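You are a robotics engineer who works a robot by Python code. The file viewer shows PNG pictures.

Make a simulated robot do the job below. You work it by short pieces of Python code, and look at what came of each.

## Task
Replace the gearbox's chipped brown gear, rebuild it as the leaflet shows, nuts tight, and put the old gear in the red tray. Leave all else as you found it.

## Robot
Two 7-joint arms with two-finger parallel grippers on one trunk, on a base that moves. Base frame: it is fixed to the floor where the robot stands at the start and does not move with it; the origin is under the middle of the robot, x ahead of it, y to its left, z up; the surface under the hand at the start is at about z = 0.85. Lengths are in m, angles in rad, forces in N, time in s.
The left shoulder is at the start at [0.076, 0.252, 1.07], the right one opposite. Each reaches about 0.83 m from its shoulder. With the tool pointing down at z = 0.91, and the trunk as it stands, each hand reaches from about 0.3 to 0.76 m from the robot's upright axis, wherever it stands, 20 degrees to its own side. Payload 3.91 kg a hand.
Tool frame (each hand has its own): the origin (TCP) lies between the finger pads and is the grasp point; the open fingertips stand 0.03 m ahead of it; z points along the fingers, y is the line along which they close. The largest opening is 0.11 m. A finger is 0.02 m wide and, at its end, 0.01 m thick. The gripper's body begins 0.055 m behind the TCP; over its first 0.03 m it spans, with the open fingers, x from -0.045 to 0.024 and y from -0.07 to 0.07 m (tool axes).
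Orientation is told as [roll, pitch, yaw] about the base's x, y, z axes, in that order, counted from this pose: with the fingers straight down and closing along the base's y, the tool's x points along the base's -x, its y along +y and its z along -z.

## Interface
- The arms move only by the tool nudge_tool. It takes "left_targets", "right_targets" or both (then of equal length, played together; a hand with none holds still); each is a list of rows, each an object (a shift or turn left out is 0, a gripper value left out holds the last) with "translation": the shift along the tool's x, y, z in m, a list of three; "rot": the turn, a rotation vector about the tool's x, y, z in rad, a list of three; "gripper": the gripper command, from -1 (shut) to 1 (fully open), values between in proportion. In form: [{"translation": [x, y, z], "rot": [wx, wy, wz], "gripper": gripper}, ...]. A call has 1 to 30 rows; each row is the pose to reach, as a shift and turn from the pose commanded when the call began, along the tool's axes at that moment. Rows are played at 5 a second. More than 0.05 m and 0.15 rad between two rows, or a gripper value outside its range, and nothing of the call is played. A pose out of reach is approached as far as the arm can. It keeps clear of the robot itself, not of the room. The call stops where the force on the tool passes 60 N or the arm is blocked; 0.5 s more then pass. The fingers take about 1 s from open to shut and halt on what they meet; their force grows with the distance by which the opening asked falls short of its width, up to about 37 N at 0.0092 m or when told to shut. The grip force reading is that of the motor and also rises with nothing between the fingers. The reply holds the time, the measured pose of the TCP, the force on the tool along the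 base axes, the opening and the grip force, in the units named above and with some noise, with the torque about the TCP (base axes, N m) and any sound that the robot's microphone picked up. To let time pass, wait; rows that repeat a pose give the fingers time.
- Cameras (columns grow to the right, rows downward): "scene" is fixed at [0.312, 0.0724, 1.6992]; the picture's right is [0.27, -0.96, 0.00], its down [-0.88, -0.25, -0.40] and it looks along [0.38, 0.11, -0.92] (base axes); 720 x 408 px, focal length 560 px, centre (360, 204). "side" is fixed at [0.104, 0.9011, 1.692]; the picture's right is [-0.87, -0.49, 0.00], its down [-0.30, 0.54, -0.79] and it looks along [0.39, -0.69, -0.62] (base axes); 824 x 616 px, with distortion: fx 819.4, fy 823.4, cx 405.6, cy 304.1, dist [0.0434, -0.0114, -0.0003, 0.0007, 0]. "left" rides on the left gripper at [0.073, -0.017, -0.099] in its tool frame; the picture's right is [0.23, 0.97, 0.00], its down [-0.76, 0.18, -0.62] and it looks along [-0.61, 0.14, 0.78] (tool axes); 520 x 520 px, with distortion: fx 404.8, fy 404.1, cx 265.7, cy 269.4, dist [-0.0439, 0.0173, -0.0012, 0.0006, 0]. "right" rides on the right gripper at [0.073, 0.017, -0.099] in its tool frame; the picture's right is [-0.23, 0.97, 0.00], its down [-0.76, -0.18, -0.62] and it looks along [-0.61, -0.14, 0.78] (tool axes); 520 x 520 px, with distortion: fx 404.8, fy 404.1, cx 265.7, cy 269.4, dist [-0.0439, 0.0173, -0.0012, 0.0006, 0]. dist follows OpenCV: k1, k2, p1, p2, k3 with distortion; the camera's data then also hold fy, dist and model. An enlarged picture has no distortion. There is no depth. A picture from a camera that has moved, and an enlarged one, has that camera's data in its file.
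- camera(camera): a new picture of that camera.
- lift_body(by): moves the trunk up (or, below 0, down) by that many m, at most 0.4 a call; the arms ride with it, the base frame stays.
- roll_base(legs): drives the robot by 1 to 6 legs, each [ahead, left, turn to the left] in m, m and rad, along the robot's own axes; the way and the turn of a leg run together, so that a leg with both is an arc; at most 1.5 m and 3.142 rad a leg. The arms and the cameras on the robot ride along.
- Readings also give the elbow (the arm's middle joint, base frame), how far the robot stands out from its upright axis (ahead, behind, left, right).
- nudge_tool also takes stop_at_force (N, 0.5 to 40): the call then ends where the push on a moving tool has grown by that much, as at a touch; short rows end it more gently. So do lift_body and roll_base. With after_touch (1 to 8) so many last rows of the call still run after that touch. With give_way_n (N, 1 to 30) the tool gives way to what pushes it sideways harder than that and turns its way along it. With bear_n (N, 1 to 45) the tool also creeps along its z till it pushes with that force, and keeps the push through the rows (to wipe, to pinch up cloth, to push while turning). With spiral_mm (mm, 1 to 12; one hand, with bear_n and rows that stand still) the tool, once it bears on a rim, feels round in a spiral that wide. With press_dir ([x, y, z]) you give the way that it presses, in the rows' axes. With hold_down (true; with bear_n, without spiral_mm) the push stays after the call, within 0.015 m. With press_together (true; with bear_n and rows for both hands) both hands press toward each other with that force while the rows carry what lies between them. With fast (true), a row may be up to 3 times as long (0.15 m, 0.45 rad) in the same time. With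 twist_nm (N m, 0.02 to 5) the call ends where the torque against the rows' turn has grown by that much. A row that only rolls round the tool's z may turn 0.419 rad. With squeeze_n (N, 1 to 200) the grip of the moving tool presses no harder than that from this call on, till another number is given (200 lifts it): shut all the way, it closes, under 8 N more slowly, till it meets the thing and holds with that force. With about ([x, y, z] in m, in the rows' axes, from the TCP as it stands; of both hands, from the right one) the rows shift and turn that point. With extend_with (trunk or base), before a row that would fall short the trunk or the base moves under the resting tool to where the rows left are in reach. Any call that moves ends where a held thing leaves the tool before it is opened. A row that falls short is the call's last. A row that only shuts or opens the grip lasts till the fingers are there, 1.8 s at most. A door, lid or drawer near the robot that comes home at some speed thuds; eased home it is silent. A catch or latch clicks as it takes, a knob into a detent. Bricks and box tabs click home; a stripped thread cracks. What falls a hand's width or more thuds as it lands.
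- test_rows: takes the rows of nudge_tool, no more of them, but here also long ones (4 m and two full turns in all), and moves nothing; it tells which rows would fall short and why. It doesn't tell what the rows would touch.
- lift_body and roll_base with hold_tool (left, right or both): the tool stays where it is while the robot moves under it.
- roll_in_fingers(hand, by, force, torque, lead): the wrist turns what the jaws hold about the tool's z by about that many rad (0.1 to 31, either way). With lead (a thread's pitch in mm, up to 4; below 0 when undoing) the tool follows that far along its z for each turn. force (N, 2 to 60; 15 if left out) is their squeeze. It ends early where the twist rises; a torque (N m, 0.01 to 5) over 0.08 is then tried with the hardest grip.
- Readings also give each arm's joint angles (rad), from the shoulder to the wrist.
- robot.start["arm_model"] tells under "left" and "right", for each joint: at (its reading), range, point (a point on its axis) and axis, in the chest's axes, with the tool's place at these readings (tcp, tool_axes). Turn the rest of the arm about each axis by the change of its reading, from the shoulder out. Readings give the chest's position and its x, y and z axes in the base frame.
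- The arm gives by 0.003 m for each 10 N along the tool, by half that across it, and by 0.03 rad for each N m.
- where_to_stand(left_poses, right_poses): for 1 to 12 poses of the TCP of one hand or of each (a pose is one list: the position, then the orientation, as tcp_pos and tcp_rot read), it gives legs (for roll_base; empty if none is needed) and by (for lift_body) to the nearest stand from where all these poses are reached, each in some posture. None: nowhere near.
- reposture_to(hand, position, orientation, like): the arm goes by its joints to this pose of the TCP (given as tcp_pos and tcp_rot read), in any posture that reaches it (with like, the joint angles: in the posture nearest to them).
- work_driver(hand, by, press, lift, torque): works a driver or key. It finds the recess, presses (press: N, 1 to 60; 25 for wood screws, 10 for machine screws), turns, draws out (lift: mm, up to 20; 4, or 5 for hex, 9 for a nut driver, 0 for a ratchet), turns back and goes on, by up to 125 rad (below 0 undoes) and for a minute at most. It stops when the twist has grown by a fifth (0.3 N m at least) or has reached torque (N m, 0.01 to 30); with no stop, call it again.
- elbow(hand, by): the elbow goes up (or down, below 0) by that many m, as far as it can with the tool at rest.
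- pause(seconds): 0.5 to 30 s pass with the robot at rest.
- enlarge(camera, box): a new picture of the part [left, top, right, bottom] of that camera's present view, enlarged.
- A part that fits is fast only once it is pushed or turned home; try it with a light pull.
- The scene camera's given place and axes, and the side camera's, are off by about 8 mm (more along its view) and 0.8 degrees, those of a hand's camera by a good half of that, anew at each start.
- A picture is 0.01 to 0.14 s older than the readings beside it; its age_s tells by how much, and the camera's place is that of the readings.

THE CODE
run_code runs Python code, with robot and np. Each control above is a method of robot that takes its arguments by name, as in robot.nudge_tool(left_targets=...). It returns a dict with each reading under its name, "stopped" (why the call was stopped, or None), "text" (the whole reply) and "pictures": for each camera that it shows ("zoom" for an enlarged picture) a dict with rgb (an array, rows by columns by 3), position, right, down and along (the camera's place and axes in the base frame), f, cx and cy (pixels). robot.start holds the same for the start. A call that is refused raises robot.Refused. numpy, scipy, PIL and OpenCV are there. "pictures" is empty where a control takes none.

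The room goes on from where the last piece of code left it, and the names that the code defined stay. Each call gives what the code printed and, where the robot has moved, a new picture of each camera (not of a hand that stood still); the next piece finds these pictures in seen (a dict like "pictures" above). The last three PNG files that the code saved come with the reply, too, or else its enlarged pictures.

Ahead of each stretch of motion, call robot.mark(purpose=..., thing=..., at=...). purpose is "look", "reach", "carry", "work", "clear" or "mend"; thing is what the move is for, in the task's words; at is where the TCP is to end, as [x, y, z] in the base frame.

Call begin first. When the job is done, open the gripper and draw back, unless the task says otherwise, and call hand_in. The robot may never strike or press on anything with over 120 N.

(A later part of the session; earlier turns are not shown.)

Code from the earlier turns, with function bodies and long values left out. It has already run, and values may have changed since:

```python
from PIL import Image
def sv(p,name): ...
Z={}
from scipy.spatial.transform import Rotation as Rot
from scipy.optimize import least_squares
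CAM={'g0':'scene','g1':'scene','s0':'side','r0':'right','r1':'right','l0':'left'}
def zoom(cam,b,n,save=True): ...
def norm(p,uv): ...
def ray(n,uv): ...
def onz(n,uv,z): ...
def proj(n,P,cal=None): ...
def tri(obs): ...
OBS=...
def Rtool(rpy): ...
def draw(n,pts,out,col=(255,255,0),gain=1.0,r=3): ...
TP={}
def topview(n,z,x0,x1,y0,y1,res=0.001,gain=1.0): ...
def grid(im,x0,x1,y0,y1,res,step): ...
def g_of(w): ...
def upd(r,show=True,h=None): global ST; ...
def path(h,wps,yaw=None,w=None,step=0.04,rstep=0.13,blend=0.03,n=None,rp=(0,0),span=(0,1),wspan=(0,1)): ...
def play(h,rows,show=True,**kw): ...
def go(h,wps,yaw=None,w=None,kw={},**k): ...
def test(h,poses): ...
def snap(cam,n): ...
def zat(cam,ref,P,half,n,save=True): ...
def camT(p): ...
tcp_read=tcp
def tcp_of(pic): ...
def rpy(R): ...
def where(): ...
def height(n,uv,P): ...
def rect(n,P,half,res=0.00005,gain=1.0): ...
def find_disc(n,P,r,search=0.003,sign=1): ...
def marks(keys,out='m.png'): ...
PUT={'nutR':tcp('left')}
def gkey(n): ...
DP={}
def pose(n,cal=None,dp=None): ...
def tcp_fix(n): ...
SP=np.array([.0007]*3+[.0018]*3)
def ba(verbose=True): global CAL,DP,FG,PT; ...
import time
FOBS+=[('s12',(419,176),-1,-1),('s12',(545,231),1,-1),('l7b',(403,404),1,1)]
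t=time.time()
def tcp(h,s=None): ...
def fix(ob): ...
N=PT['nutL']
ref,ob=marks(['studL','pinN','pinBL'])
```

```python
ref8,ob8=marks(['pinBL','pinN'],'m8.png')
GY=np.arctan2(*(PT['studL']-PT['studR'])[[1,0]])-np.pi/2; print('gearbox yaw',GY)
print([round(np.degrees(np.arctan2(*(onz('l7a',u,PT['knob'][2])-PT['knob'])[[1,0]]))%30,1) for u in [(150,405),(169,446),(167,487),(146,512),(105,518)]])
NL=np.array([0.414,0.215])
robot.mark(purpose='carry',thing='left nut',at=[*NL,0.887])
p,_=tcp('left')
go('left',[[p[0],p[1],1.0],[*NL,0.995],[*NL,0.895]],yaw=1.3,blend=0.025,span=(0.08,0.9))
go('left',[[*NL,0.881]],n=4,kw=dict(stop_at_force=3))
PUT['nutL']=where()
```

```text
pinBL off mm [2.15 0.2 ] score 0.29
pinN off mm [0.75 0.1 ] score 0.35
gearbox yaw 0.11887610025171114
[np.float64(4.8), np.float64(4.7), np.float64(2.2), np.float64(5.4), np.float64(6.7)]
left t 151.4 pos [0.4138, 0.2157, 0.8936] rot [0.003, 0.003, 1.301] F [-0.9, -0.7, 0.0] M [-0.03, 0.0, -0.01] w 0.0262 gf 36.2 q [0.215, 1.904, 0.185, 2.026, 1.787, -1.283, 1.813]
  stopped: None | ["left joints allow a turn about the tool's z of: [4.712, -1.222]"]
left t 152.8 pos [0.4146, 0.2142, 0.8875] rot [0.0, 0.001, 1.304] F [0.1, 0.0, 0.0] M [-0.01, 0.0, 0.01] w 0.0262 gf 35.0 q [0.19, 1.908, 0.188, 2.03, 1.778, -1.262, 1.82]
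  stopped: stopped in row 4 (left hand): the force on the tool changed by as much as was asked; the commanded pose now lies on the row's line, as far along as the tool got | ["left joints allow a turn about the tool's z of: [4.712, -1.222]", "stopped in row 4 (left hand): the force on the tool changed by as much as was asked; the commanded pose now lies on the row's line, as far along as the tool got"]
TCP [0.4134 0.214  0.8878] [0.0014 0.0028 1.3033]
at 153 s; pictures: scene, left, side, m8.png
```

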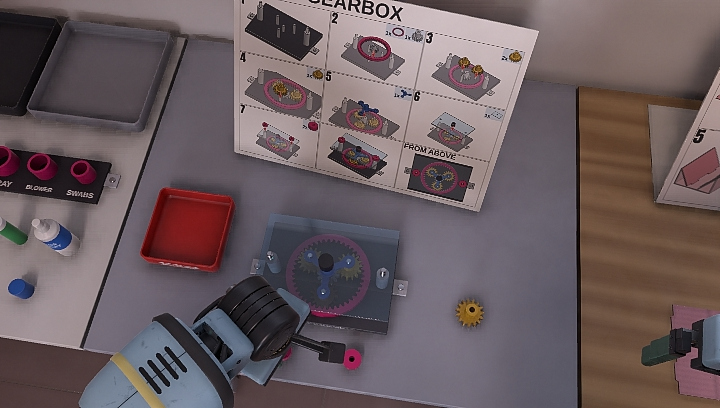

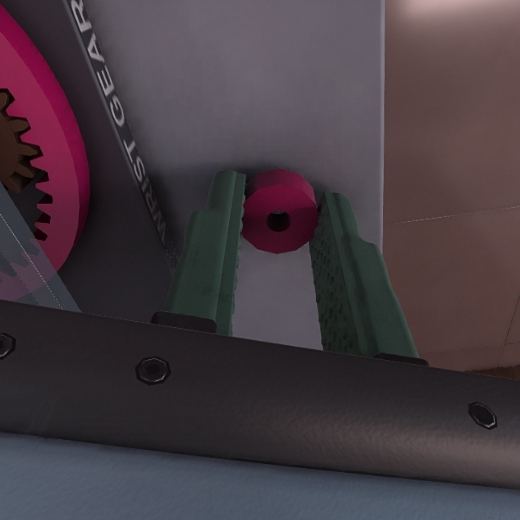

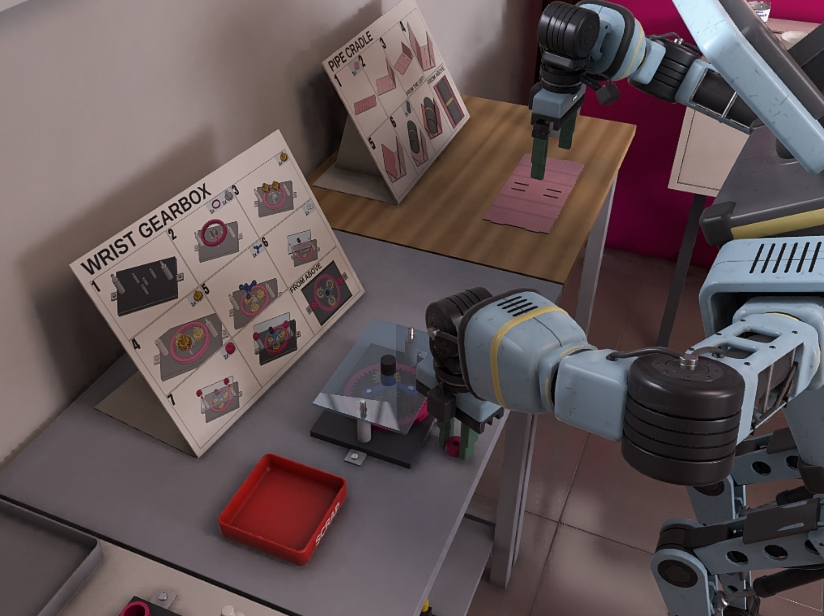

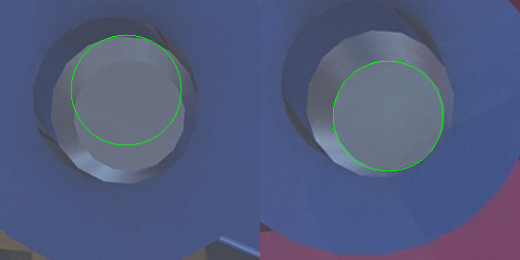

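```python
def shift_ob(o,k,dx,dy):
    n,uv=o; Q=onz(n,uv,PT[k][2])+np.array([dx,dy,0])/1000; return (n,tuple(proj(n,Q)[0]))
OBS['pinBL']+=[shift_ob(ob8['pinBL'],'pinBL',-1.35,-0.2)];OBS['pinN']+=[ob8['pinN']]
OBS['nutLup']=[('l8a',(255.5,235)),('s13',(386,299.5))]
ba(False)
C=(PT['studL']+PT['studR'])/2; K=PT['knob']; print(C,K)
robot.mark(purpose='clear',thing='left nut',at=[*NL,0.99])
play('left',[{'gripper':g_of(0.044)}],show=False)
robot.mark(purpose='reach',thing='gearbox cover',at=[K[0],K[1],0.948])
go('left',[[*NL,0.99],[K[0],K[1],0.995],[K[0],K[1],0.948]],yaw=GY-0.262,w=0.036,blend=0.025,span=(0.12,0.85),wspan=(0.4,0.8))
where()
ref,ob=marks(['studL','studR','pinN'])
```

```text
left cal [-0.0033  0.0009  0.0012  0.0003 -0.0095  0.0023] [0.0003 0.0005 0.0007 0.0017 0.0015 0.0014] fg [-0.0002  0.0008  0.    ] cost 48.12066208410269
[0.5385 0.1815 0.9302] [0.5384 0.1815 0.9347]
left t 157.6 pos [0.5369, 0.1828, 0.9471] rot [0.007, 0.0, -0.141] F [-0.7, 0.0, 0.1] M [0.02, 0.03, 0.01] w 0.0356 gf 0.1 q [-0.229, 2.25, 0.609, 1.583, 2.039, -1.299, 0.253]
  stopped: None | ["left joints allow a turn about the tool's z of: [3.316, -2.967]"]
TCP [0.537  0.1819 0.9475] [ 0.0056  0.0005 -0.1413]
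studL off mm [-0.25 -1.15] score 0.36
studR off mm [ 0.   -0.45] score 0.56
pinN off mm [-1.  -0.1] score 0.23
at 158 s; pictures: scene, left, side, m.png
```

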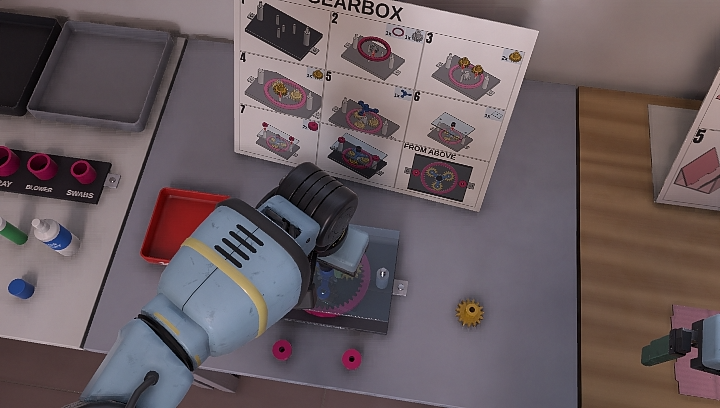

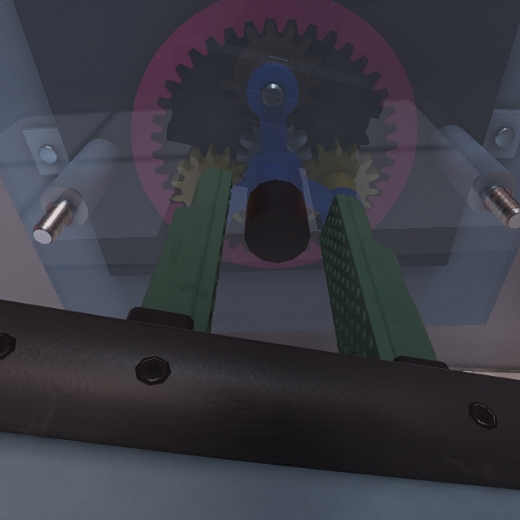

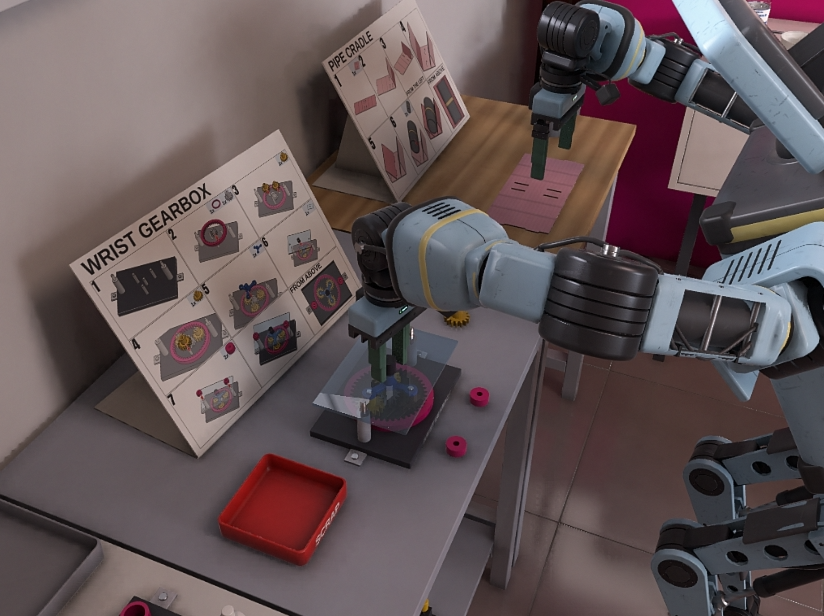

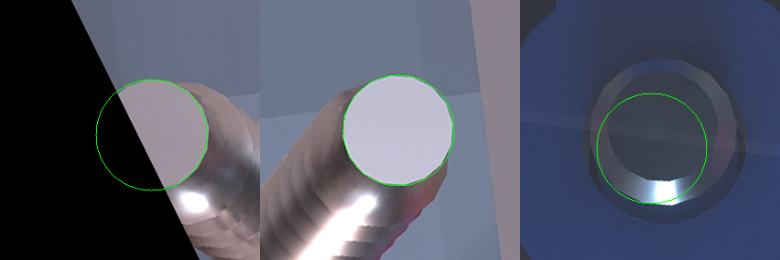

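```python
robot.mark(purpose='reach',thing='gearbox cover',at=[K[0],K[1],0.948])
rows=path('left',[[K[0],K[1]-0.0004,0.9475]],n=1); rows[0]['gripper']=g_of(0.028); rows.append({**rows[0],'gripper':-1.0})
play('left',rows,squeeze_n=30)
PUT['cover_on']=where()
snap('left','COV0');zoom('left',[10,160,110,260],'covR0');zoom('left',[430,160,520,250],'covL0')
robot.mark(purpose='carry',thing='gearbox cover',at=[0.4127,0.3897,0.89])
p,_=tcp('left')
go('left',[[p[0],p[1],p[2]+0.028]],n=5,kw=dict(stop_at_force=15))
where()
snap('left','COV1');zoom('left',[10,130,130,250],'covR1');zoom('left',[400,130,520,250],'covL1')
Image.fromarray(np.vstack([np.hstack([Z['covR0']['rgb'],Z['covL0']['rgb']]),np.hstack([Z['covR1']['rgb'],Z['covL1']['rgb']])]).astype(np.uint8)).save('a.png')
```

```text
left t 158.5 pos [0.5387, 0.1813, 0.9492] rot [0.009, 0.0, -0.141] F [-0.6, 0.1, 0.2] M [-0.03, 0.04, -0.02] w 0.0212 gf 27.9 q [-0.234, 2.257, 0.613, 1.578, 2.042, -1.297, 0.253]
  stopped: None | ["left joints allow a turn about the tool's z of: [3.316, -2.967]"]
TCP [0.5387 0.1811 0.9492] [ 0.007   0.0004 -0.142 ]
left t 160.2 pos [0.54, 0.1795, 0.9765] rot [0.009, 0.0, -0.141] F [0.4, -0.3, -1.2] M [0.02, 0.0, -0.02] w 0.0211 gf 27.4 q [-0.192, 2.265, 0.627, 1.555, 2.066, -1.356, 0.239]
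  stopped: None | ["left joints allow a turn about the tool's z of: [3.316, -2.967]"]
TCP [0.539  0.1797 0.9766] [ 0.0068  0.0008 -0.1414]
at 160 s; pictures: scene, left, side, covR1.png, covL1.png, a.png
```

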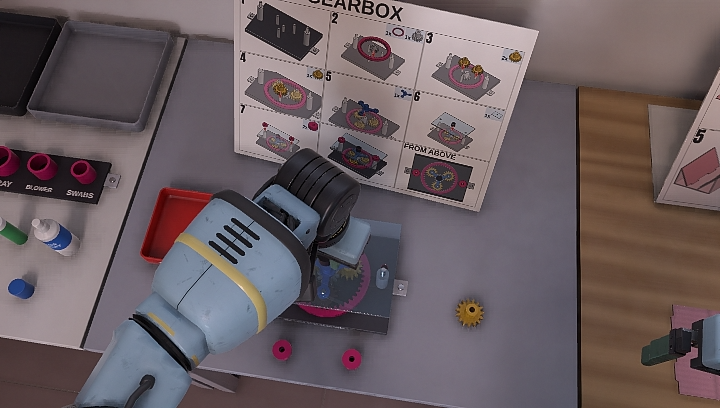

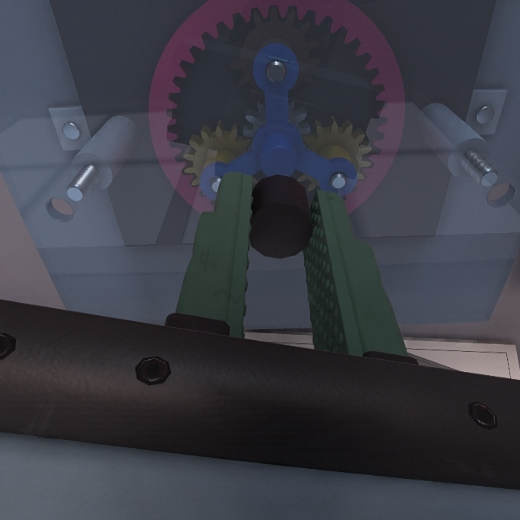

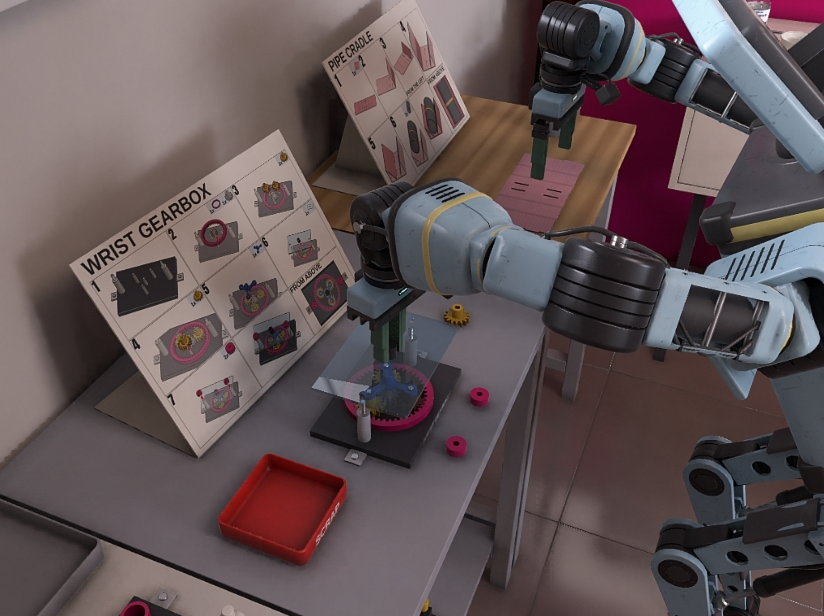

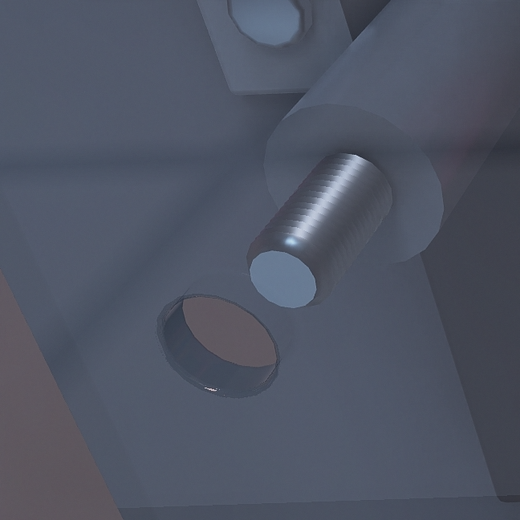

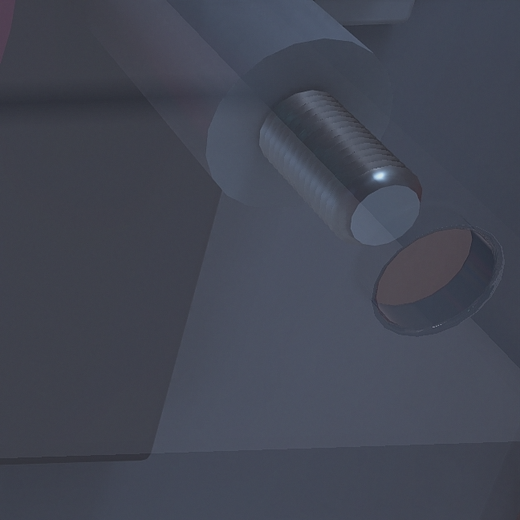

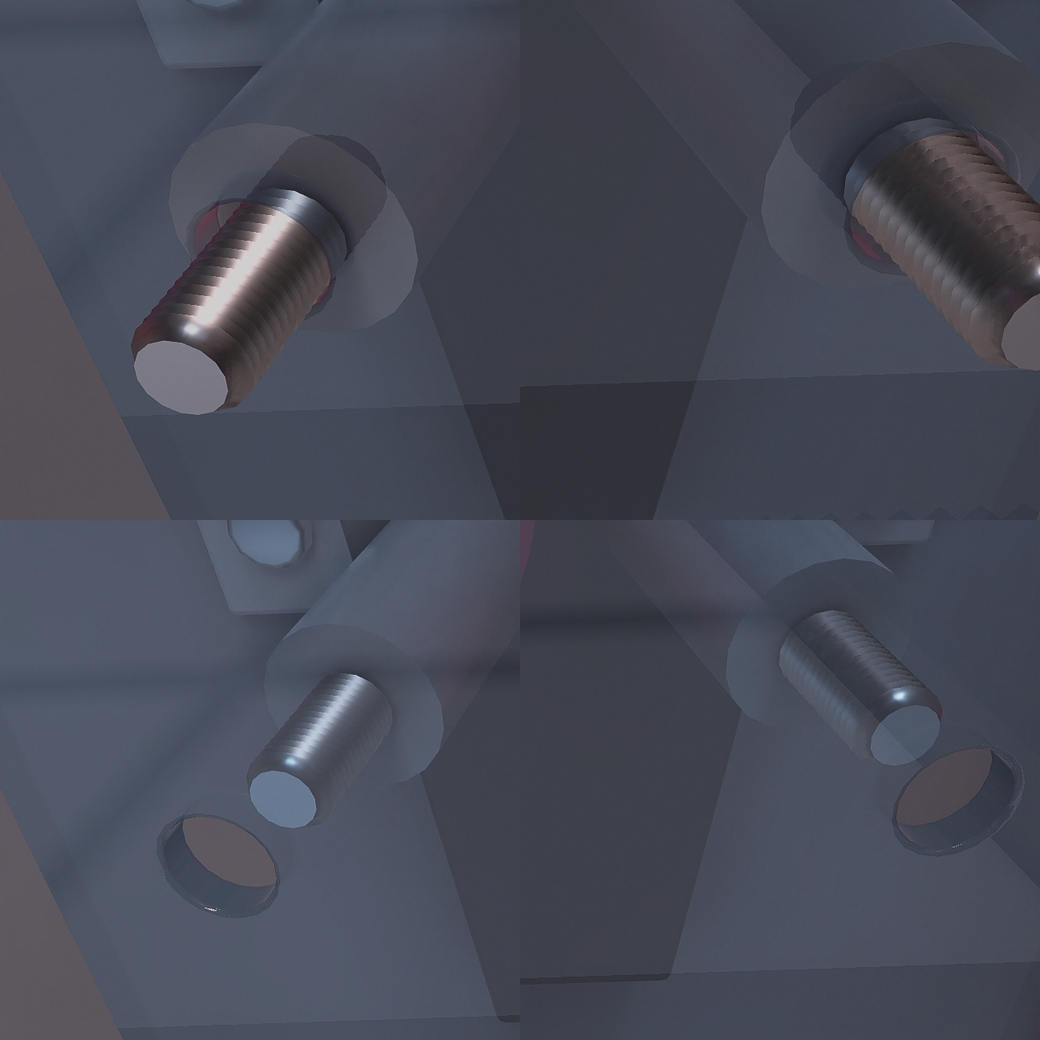

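```python
OBS['studR']+=[('covR1',(283,279))];OBS['studL']+=[('covL1',(385,215))]
ref9,ob9=marks(['pinBL','pinN'],'m9.png')
CV=np.array([0.4125,0.390])
p,_=tcp('left')
go('left',[[p[0],p[1],1.0],[*CV,0.995],[*CV,0.90]],blend=0.025,step=0.035)
where()
zoom('side',[190,400,480,616],'a')
```

```text
pinBL off mm [-0.2 -0.3] score 0.72
pinN off mm [-1.5  0.2] score 0.25
left t 163.1 pos [0.4128, 0.3904, 0.8977] rot [0.009, 0.0, -0.141] F [0.3, -0.4, -1.4] M [-0.02, -0.03, 0.01] w 0.0211 gf 27.2 q [0.274, 1.585, 0.326, 1.553, 1.576, -1.614, -0.157]
  stopped: None | ["left joints allow a turn about the tool's z of: [2.793, -3.142]"]
TCP [0.413  0.3914 0.898 ] [ 0.0077  0.0002 -0.1412]
at 163 s; pictures: scene, left, side, m9.png, a.png
```

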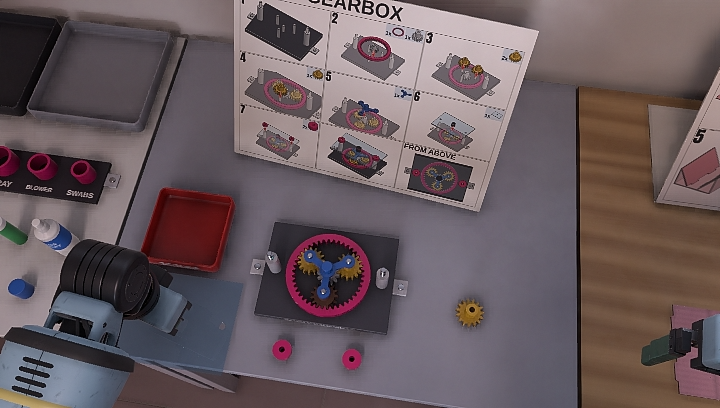

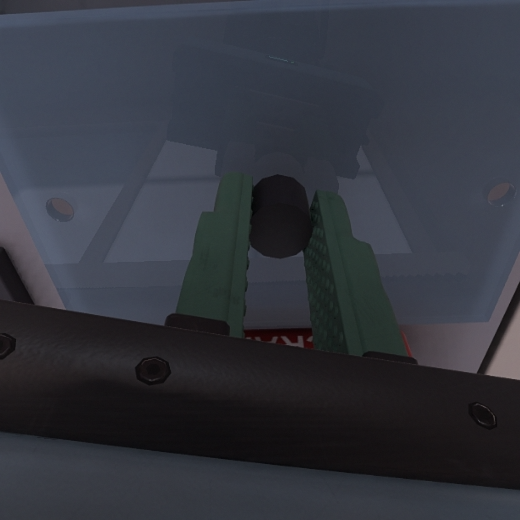

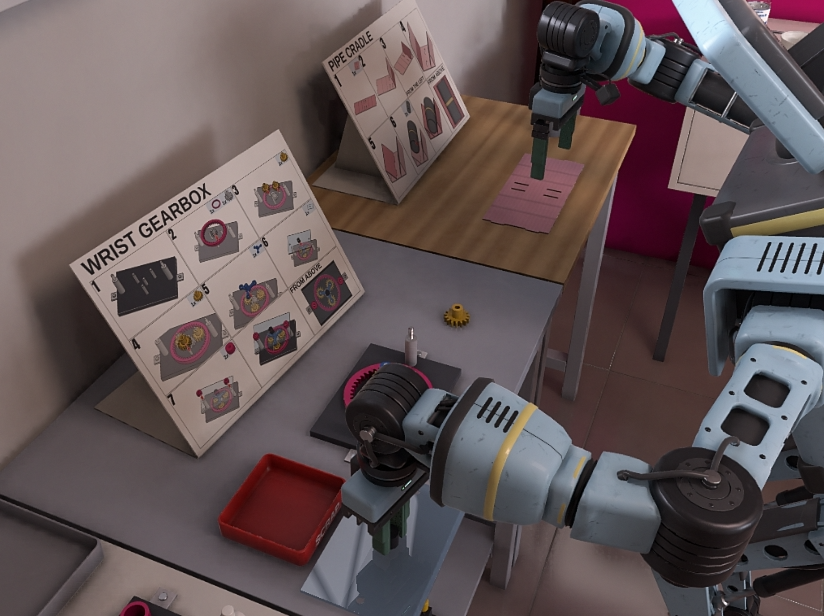

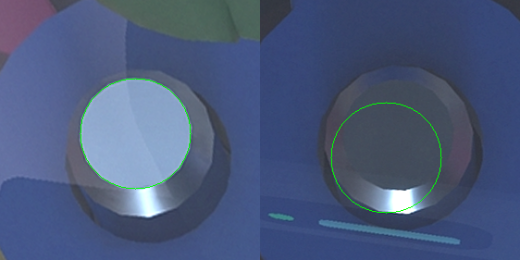

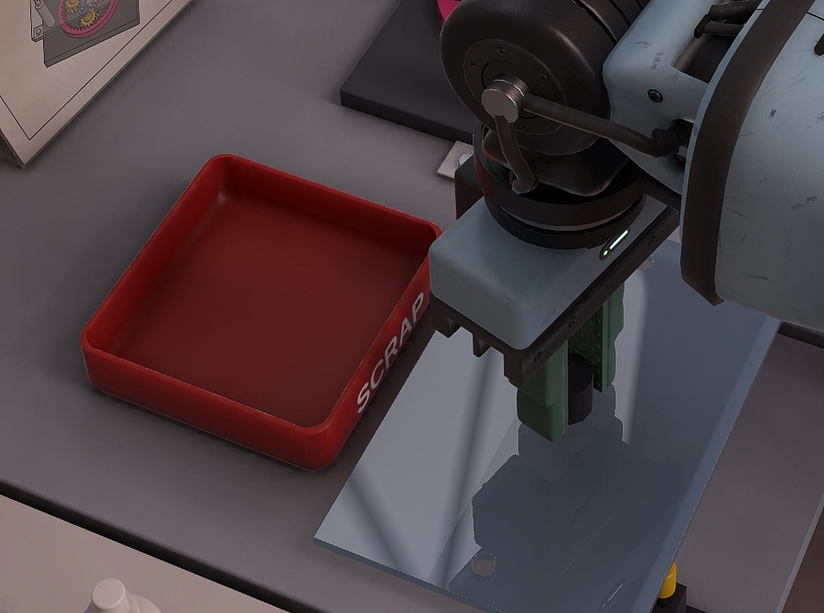

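```python
OBS['pinBL']+=[ob9['pinBL']]
p,_=tcp('left')
go('left',[[p[0],p[1],0.885]],n=4,kw=dict(stop_at_force=4))
PUT['cover']=where()
zoom('scene',[268,235,388,320],'g6')
zoom('scene',[290,245,370,313],'g7')
```

```text
left t 164.8 pos [0.4138, 0.3907, 0.8893] rot [0.007, -0.002, -0.141] F [0.4, -0.2, 0.0] M [0.03, 0.02, 0.02] w 0.0211 gf 27.6 q [0.258, 1.587, 0.309, 1.552, 1.578, -1.581, -0.157]
  stopped: stopped in row 4 (left hand): the force on the tool changed by as much as was asked; the commanded pose now lies on the row's line, as far along as the tool got | ["left joints allow a turn about the tool's z of: [2.793, -3.142]", "stopped in row 4 (left hand): the force on the tool changed by as much as was asked; the commanded pose now lies on the row's line, as far along as the tool got"]
TCP [0.4134 0.3901 0.8883] [ 0.0063 -0.0005 -0.1422]
at 165 s; pictures: scene, left, side, g6.png, g7.png
```

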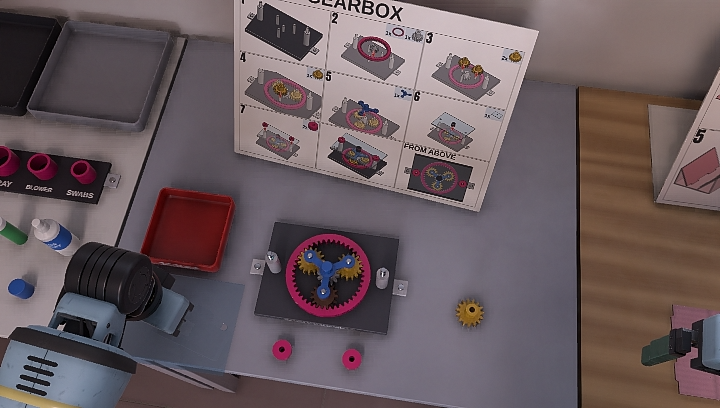

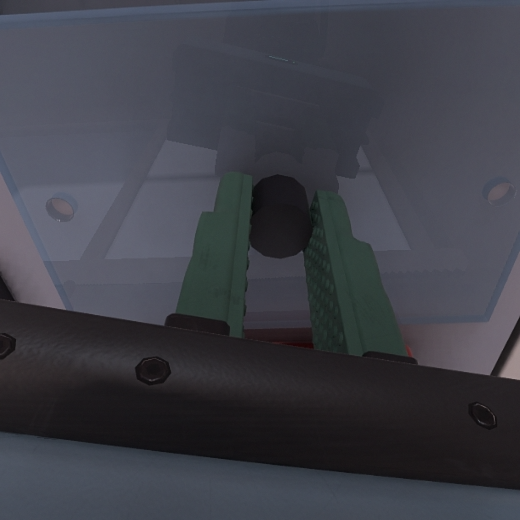

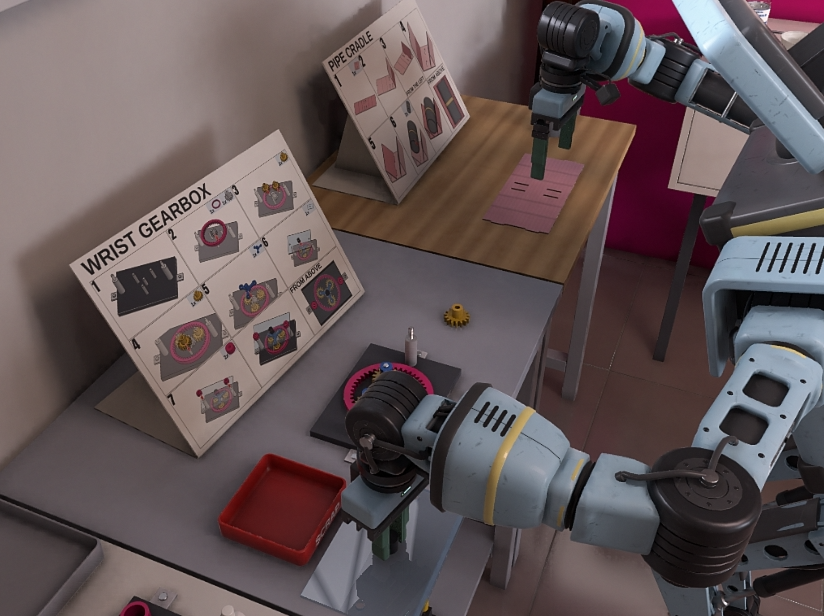

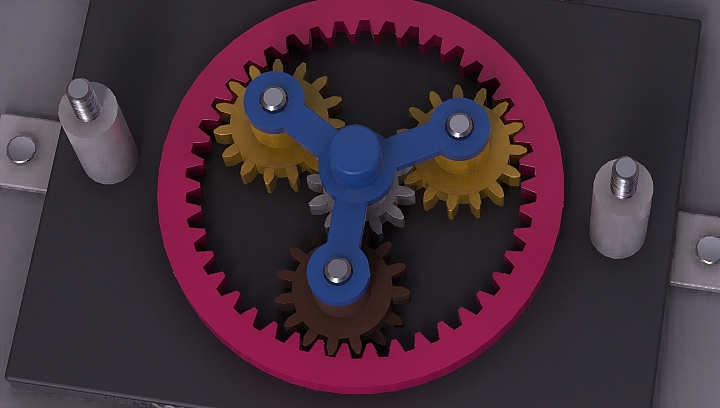

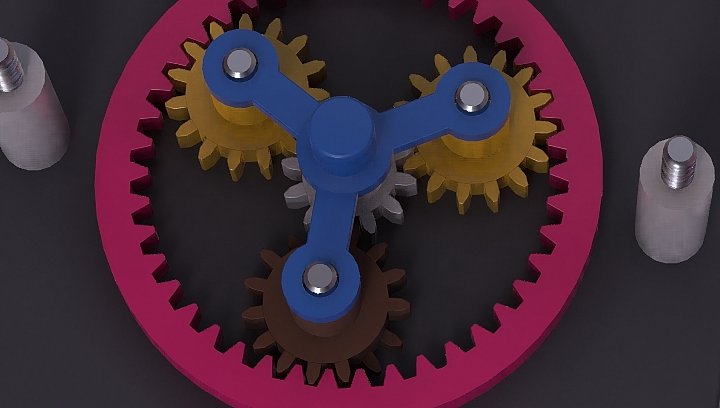

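```python
print('carrier knob top',height('g7',(342,126),C),'plate',height('s12',(452,283),PT['pinBL']))
robot.mark(purpose='clear',thing='gearbox cover',at=[*CV,0.99])
play('left',[{'gripper':g_of(0.04)}],show=False)
robot.mark(purpose='reach',thing='blue carrier',at=[C[0],C[1],0.925])
p,_=tcp('left')
go('left',[[p[0],p[1],0.99],[C[0],C[1],0.99],[C[0],C[1],0.927]],yaw=GY,w=0.032,blend=0.03,span=(0.12,0.8),wspan=(0.4,0.8))
where()
ref,ob=marks(['pinN','pinBR','studR'])
zoom('left',[160,80,400,320],'a');zoom('side',[340,335,440,430],'b')
```

```text
carrier knob top 0.9089716245154857 plate 0.8917523304295962
left t 168.4 pos [0.5374, 0.181, 0.9261] rot [-0.001, 0.005, 0.116] F [0.9, 0.3, 0.1] M [0.02, 0.0, 0.01] w 0.0321 gf 0.1 q [-0.248, 2.267, 0.557, 1.588, 2.058, -1.23, 0.499]
  stopped: None | ["left joints allow a turn about the tool's z of: [3.491, -2.618]"]
TCP [0.5373 0.1816 0.9266] [-0.0009  0.0046  0.1162]
pinN off mm [-0.6  -1.55] score 0.23
pinBR off mm [ 3.25 -3.1 ] score 0.12
studR off mm [2.85 3.5 ] score 0.07
at 168 s; pictures: scene, left, side, m.png, a.png, b.png
```

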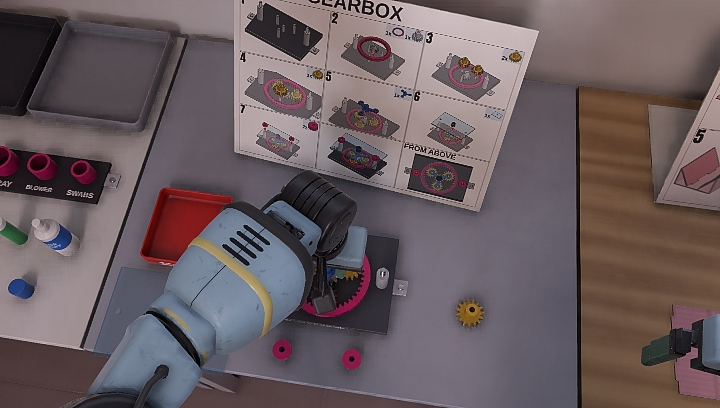

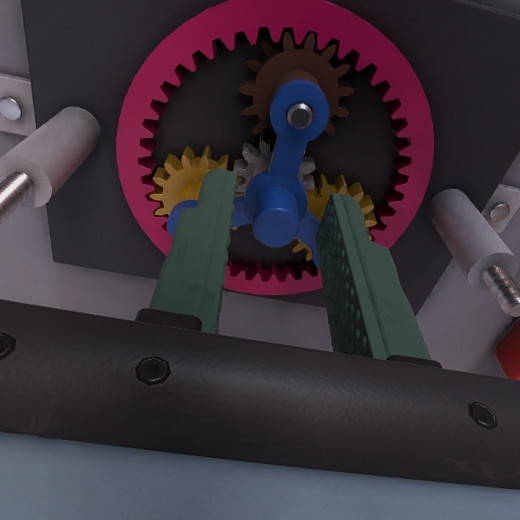

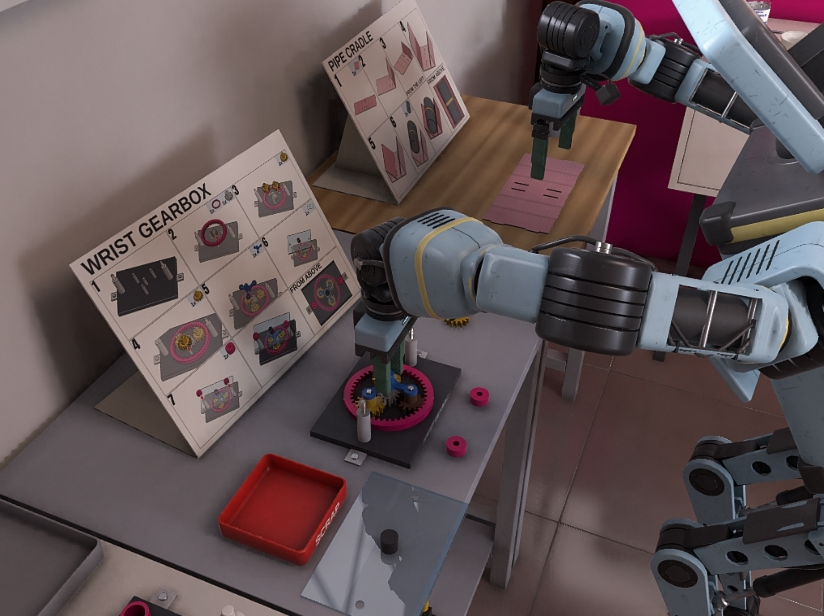

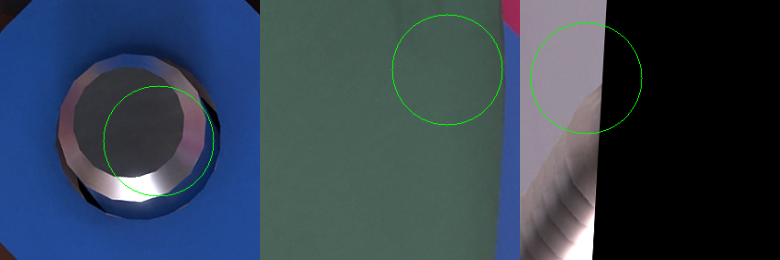

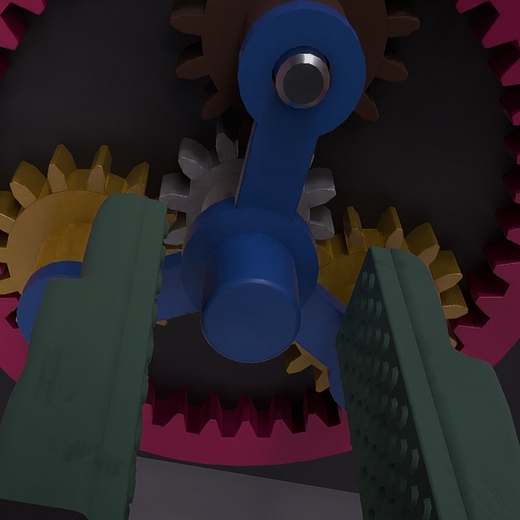

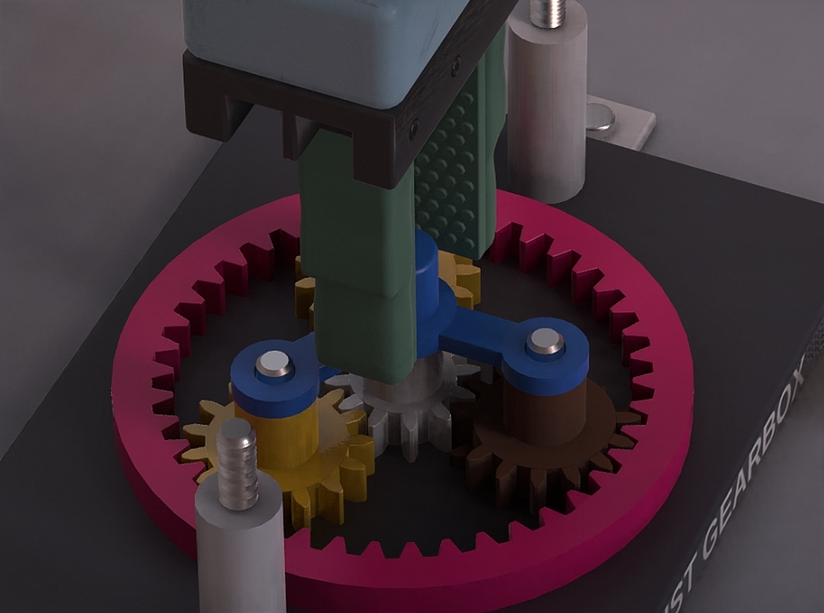

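```python
p,_=tcp('left')
rows=path('left',[p+[0.0012,0,-0.0008]],n=1); rows[0]['gripper']=g_of(0.024); rows.append({**rows[0],'gripper':-1.0})
play('left',rows,squeeze_n=30)
PUT['car_on']=where()
snap('left','CAR0');zoom('left',[250,65,350,165],'carN0')
CP=np.array([0.456,0.02])
robot.mark(purpose='carry',thing='blue carrier',at=[*CP,0.888])
p,_=tcp('left')
go('left',[[p[0],p[1],p[2]+0.016]],n=4,kw=dict(stop_at_force=20))
where()
snap('left','CAR1');zoom('left',[250,65,350,165],'carN1');zoom('side',[340,335,440,430],'b')
```

```text
left t 169.4 pos [0.5391, 0.1826, 0.9262] rot [-0.002, 0.003, 0.116] F [-0.2, -0.2, 0.2] M [-0.02, -0.02, 0.0] w 0.0144 gf 27.7 q [-0.253, 2.271, 0.56, 1.58, 2.061, -1.23, 0.496]
  stopped: None | ["left joints allow a turn about the tool's z of: [3.491, -2.618]"]
TCP [0.5384 0.182  0.9261] [-0.0002  0.0047  0.1165]
left t 170.7 pos [0.54, 0.1819, 0.9412] rot [-0.001, 0.005, 0.116] F [-0.5, 0.2, 0.0] M [-0.01, 0.0, 0.04] w 0.0144 gf 27.6 q [-0.227, 2.274, 0.567, 1.571, 2.075, -1.265, 0.489]
  stopped: None | ["left joints allow a turn about the tool's z of: [3.491, -2.618]"]
TCP [0.5395 0.1819 0.9415] [-0.0012  0.0054  0.1162]
at 171 s; pictures: scene, left, side, carN0.png, carN1.png, b.png
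```

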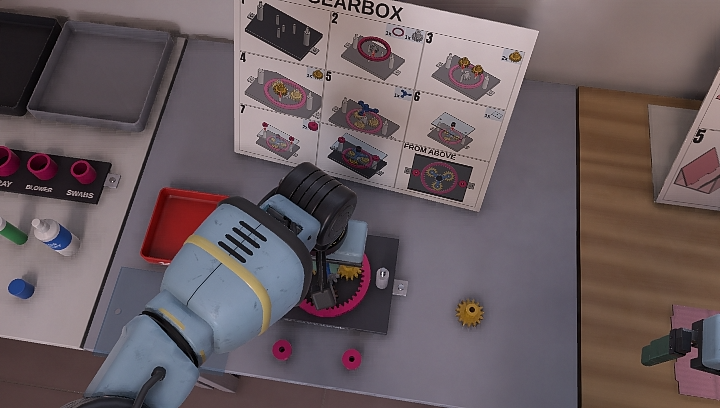

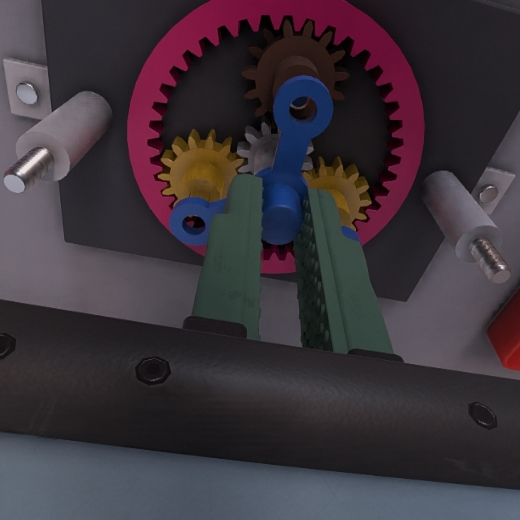

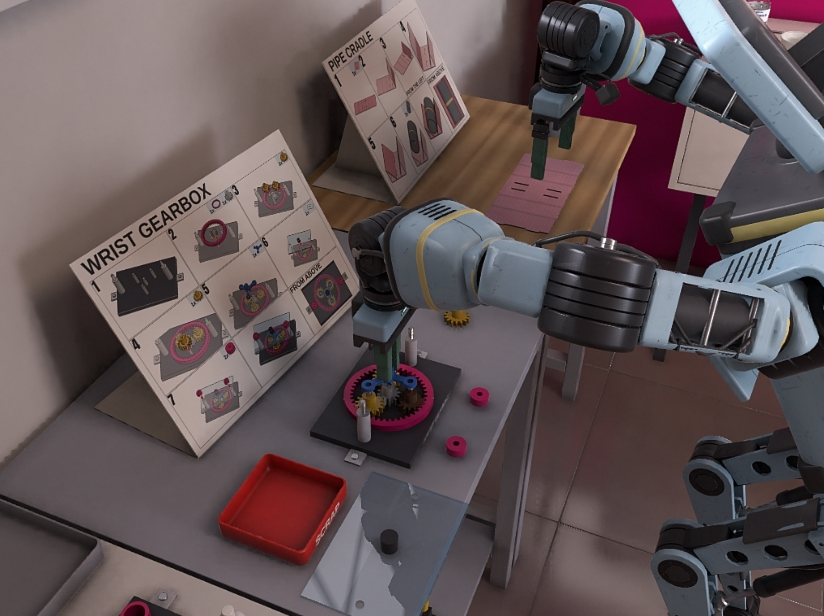

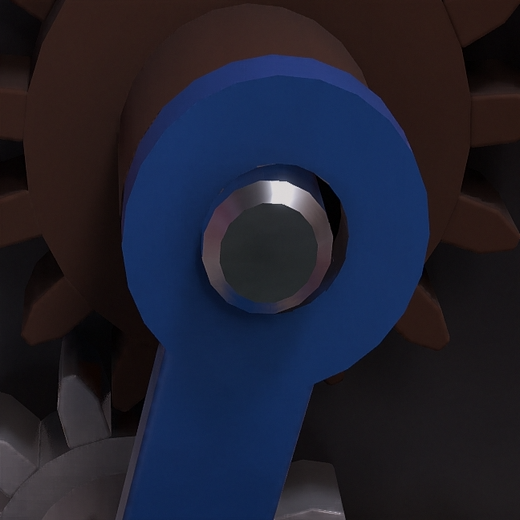

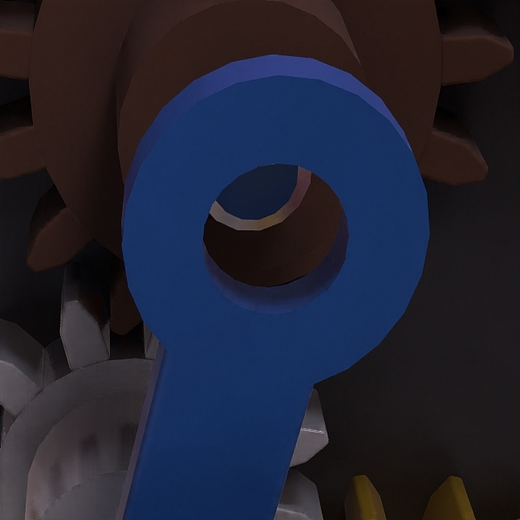

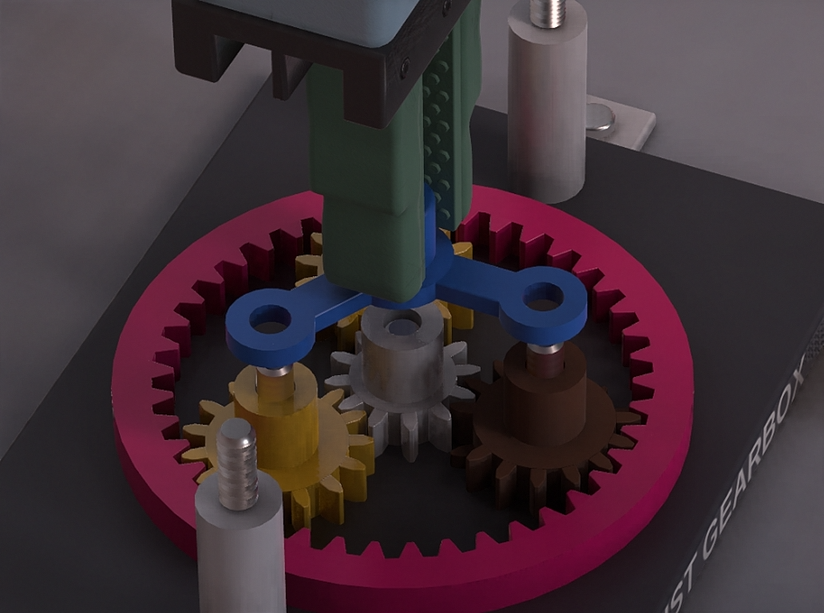

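```python
Z['scar1']=Z['b'];CAM['scar1']='side'
zoom('left',[150,175,240,265],'carBR1',False)
ref10,ob10=marks(['studR','studL'],'m10.png')
p,_=tcp('left')
go('left',[[p[0],p[1],1.0],[*CP,0.995],[*CP,0.897]],blend=0.025)
p,_=tcp('left')
go('left',[[p[0],p[1],0.883]],n=4,kw=dict(stop_at_force=3))
PUT['car']=where()
zoom('scene',[290,245,370,313],'g8');zoom('side',[340,345,440,430],'s14')
```

```text
studR off mm [ 0.25 -0.45] score 0.59
studL off mm [ 0.3  -0.55] score 0.34
left t 173.2 pos [0.4565, 0.0203, 0.8945] rot [-0.001, 0.005, 0.116] F [-0.2, 0.0, 0.7] M [0.01, -0.01, -0.01] w 0.0144 gf 27.3 q [-0.293, 2.388, 0.707, 2.056, 1.918, -1.082, 1.105]
  stopped: None | ["left joints allow a turn about the tool's z of: [4.189, -1.92]"]
left t 174.6 pos [0.4558, 0.0194, 0.8883] rot [-0.002, 0.003, 0.116] F [0.3, -0.2, 1.0] M [0.01, -0.04, -0.01] w 0.0144 gf 27.7 q [-0.314, 2.381, 0.717, 2.061, 1.894, -1.08, 1.119]
  stopped: stopped in row 4 (left hand): the force on the tool changed by as much as was asked; the commanded pose now lies on the row's line, as far along as the tool got | ["left joints allow a turn about the tool's z of: [4.189, -1.92]", "stopped in row 4 (left hand): the force on the tool changed by as much as was asked; the commanded pose now lies on the row's line, as far along as the tool got"]
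TCP [0.4558 0.0196 0.8888] [-0.0015  0.0044  0.1156]
at 175 s; pictures: scene, left, side, m10.png, g8.png, s14.png
```

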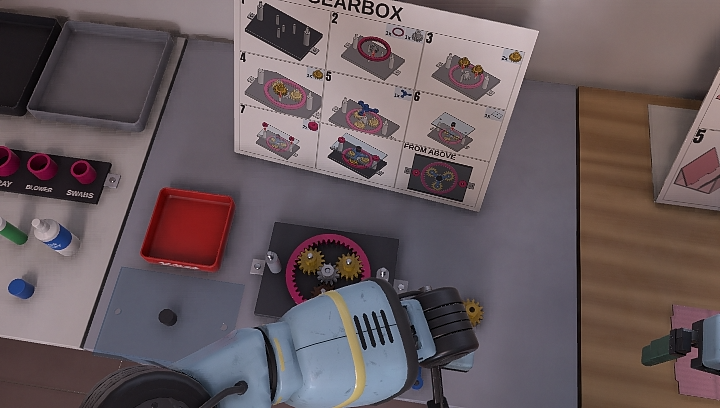

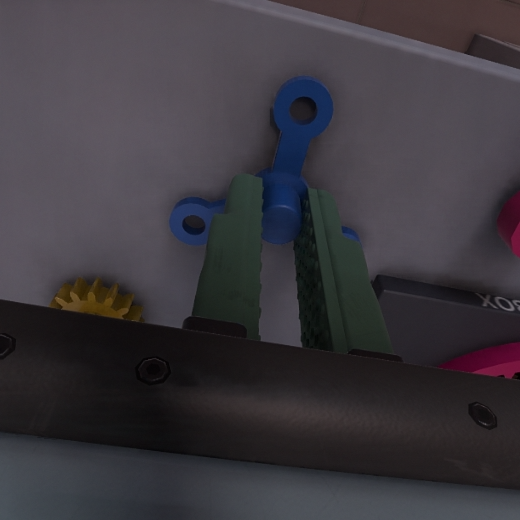

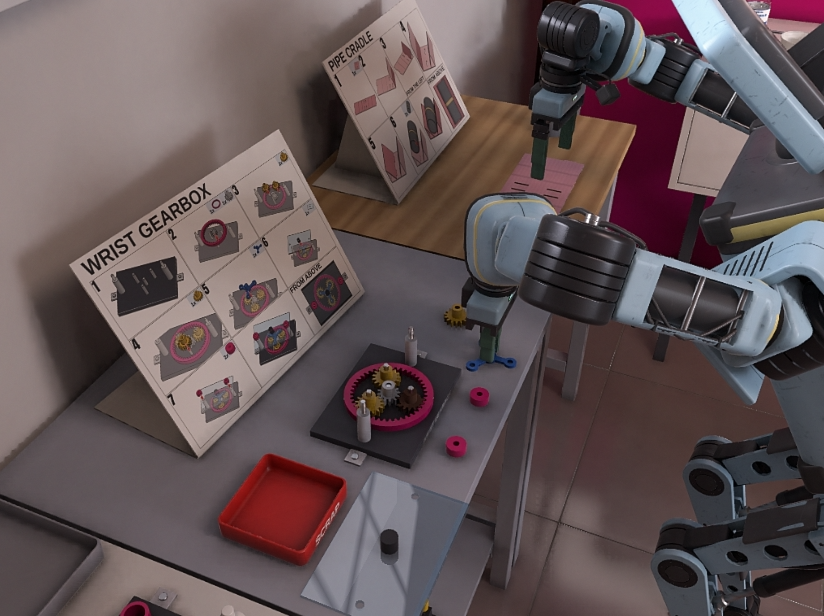

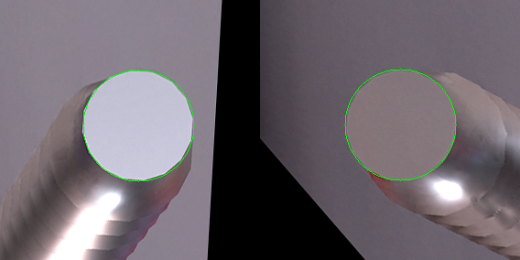

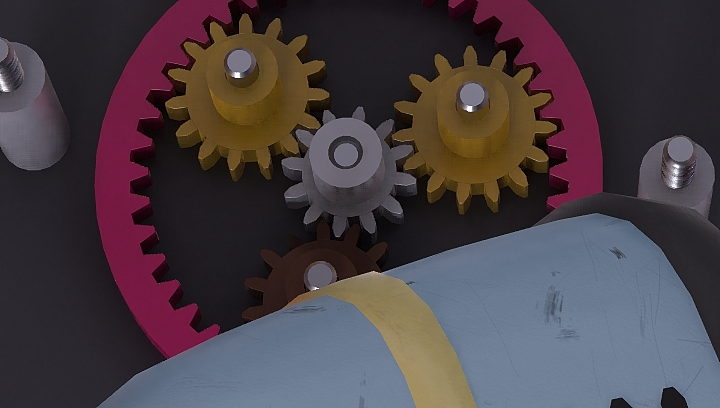

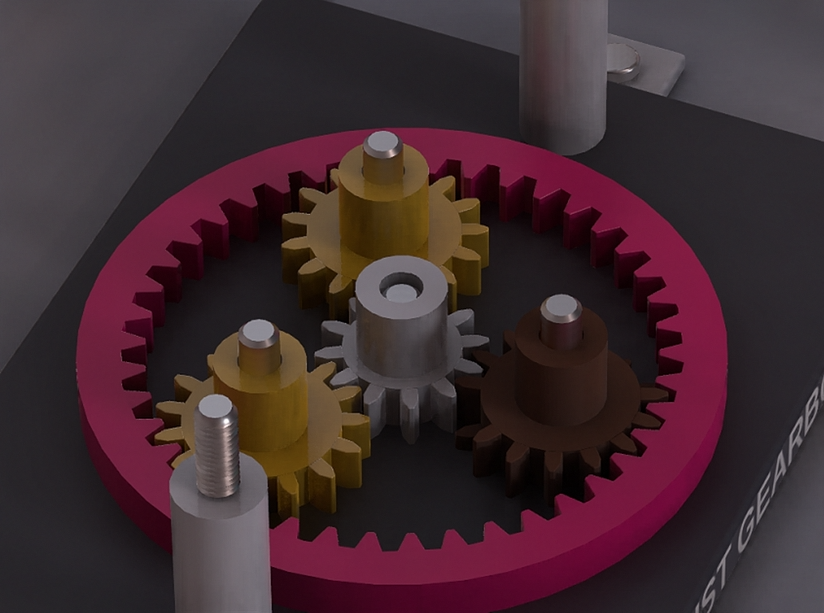

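```python
for k in ob10: OBS[k]+=[ob10[k]]
OBS['pinN']+=[('s14',(561,304.5))];OBS['pinBR']+=[('s14',(382.5,141))];OBS['pinBL']+=[('s14',(258.5,330))]
ba(False); PN=PT['pinN']; print(PN,PT['pinBL'],PT['pinBR'],PT['studL'],PT['studR'],PT['spare'])
robot.mark(purpose='clear',thing='blue carrier',at=[*CP,0.98])
play('left',[{'gripper':g_of(0.034)}],show=False)
robot.mark(purpose='reach',thing='chipped brown gear',at=[PN[0],PN[1],0.905])
p,_=tcp('left')
go('left',[[p[0],p[1],0.985],[PN[0],PN[1],0.985],[PN[0]+0.0005,PN[1],0.9065]],yaw=GY,blend=0.025)
where()
snap('left','OLD0');zoom('left',[190,110,370,290],'old0')
```

```text
left cal [-0.0033  0.0009  0.0012 -0.     -0.0092  0.0026] [0.0003 0.0005 0.0007 0.0017 0.0015 0.0013] fg [-0.0002  0.0008  0.    ] cost 50.590894492482434
[0.505  0.1773 0.8954] [0.5519 0.2124 0.8955] [0.5588 0.1545 0.8955] [0.5288 0.2628 0.9302] [0.5482 0.0999 0.9302] [ 0.5406 -0.0385  0.8757]
left t 177.7 pos [0.5063, 0.1792, 0.9065] rot [-0.002, -0.002, 0.116] F [-0.8, 0.2, 0.4] M [0.03, -0.05, 0.01] w 0.0341 gf 0.0 q [-0.278, 2.122, 0.651, 1.74, 1.899, -1.267, 0.613]
  stopped: None | ["left joints allow a turn about the tool's z of: [3.665, -2.618]"]
TCP [0.5054 0.1799 0.9065] [-0.0017 -0.0004  0.1157]
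at 178 s; pictures: scene, left, side, old0.png
```

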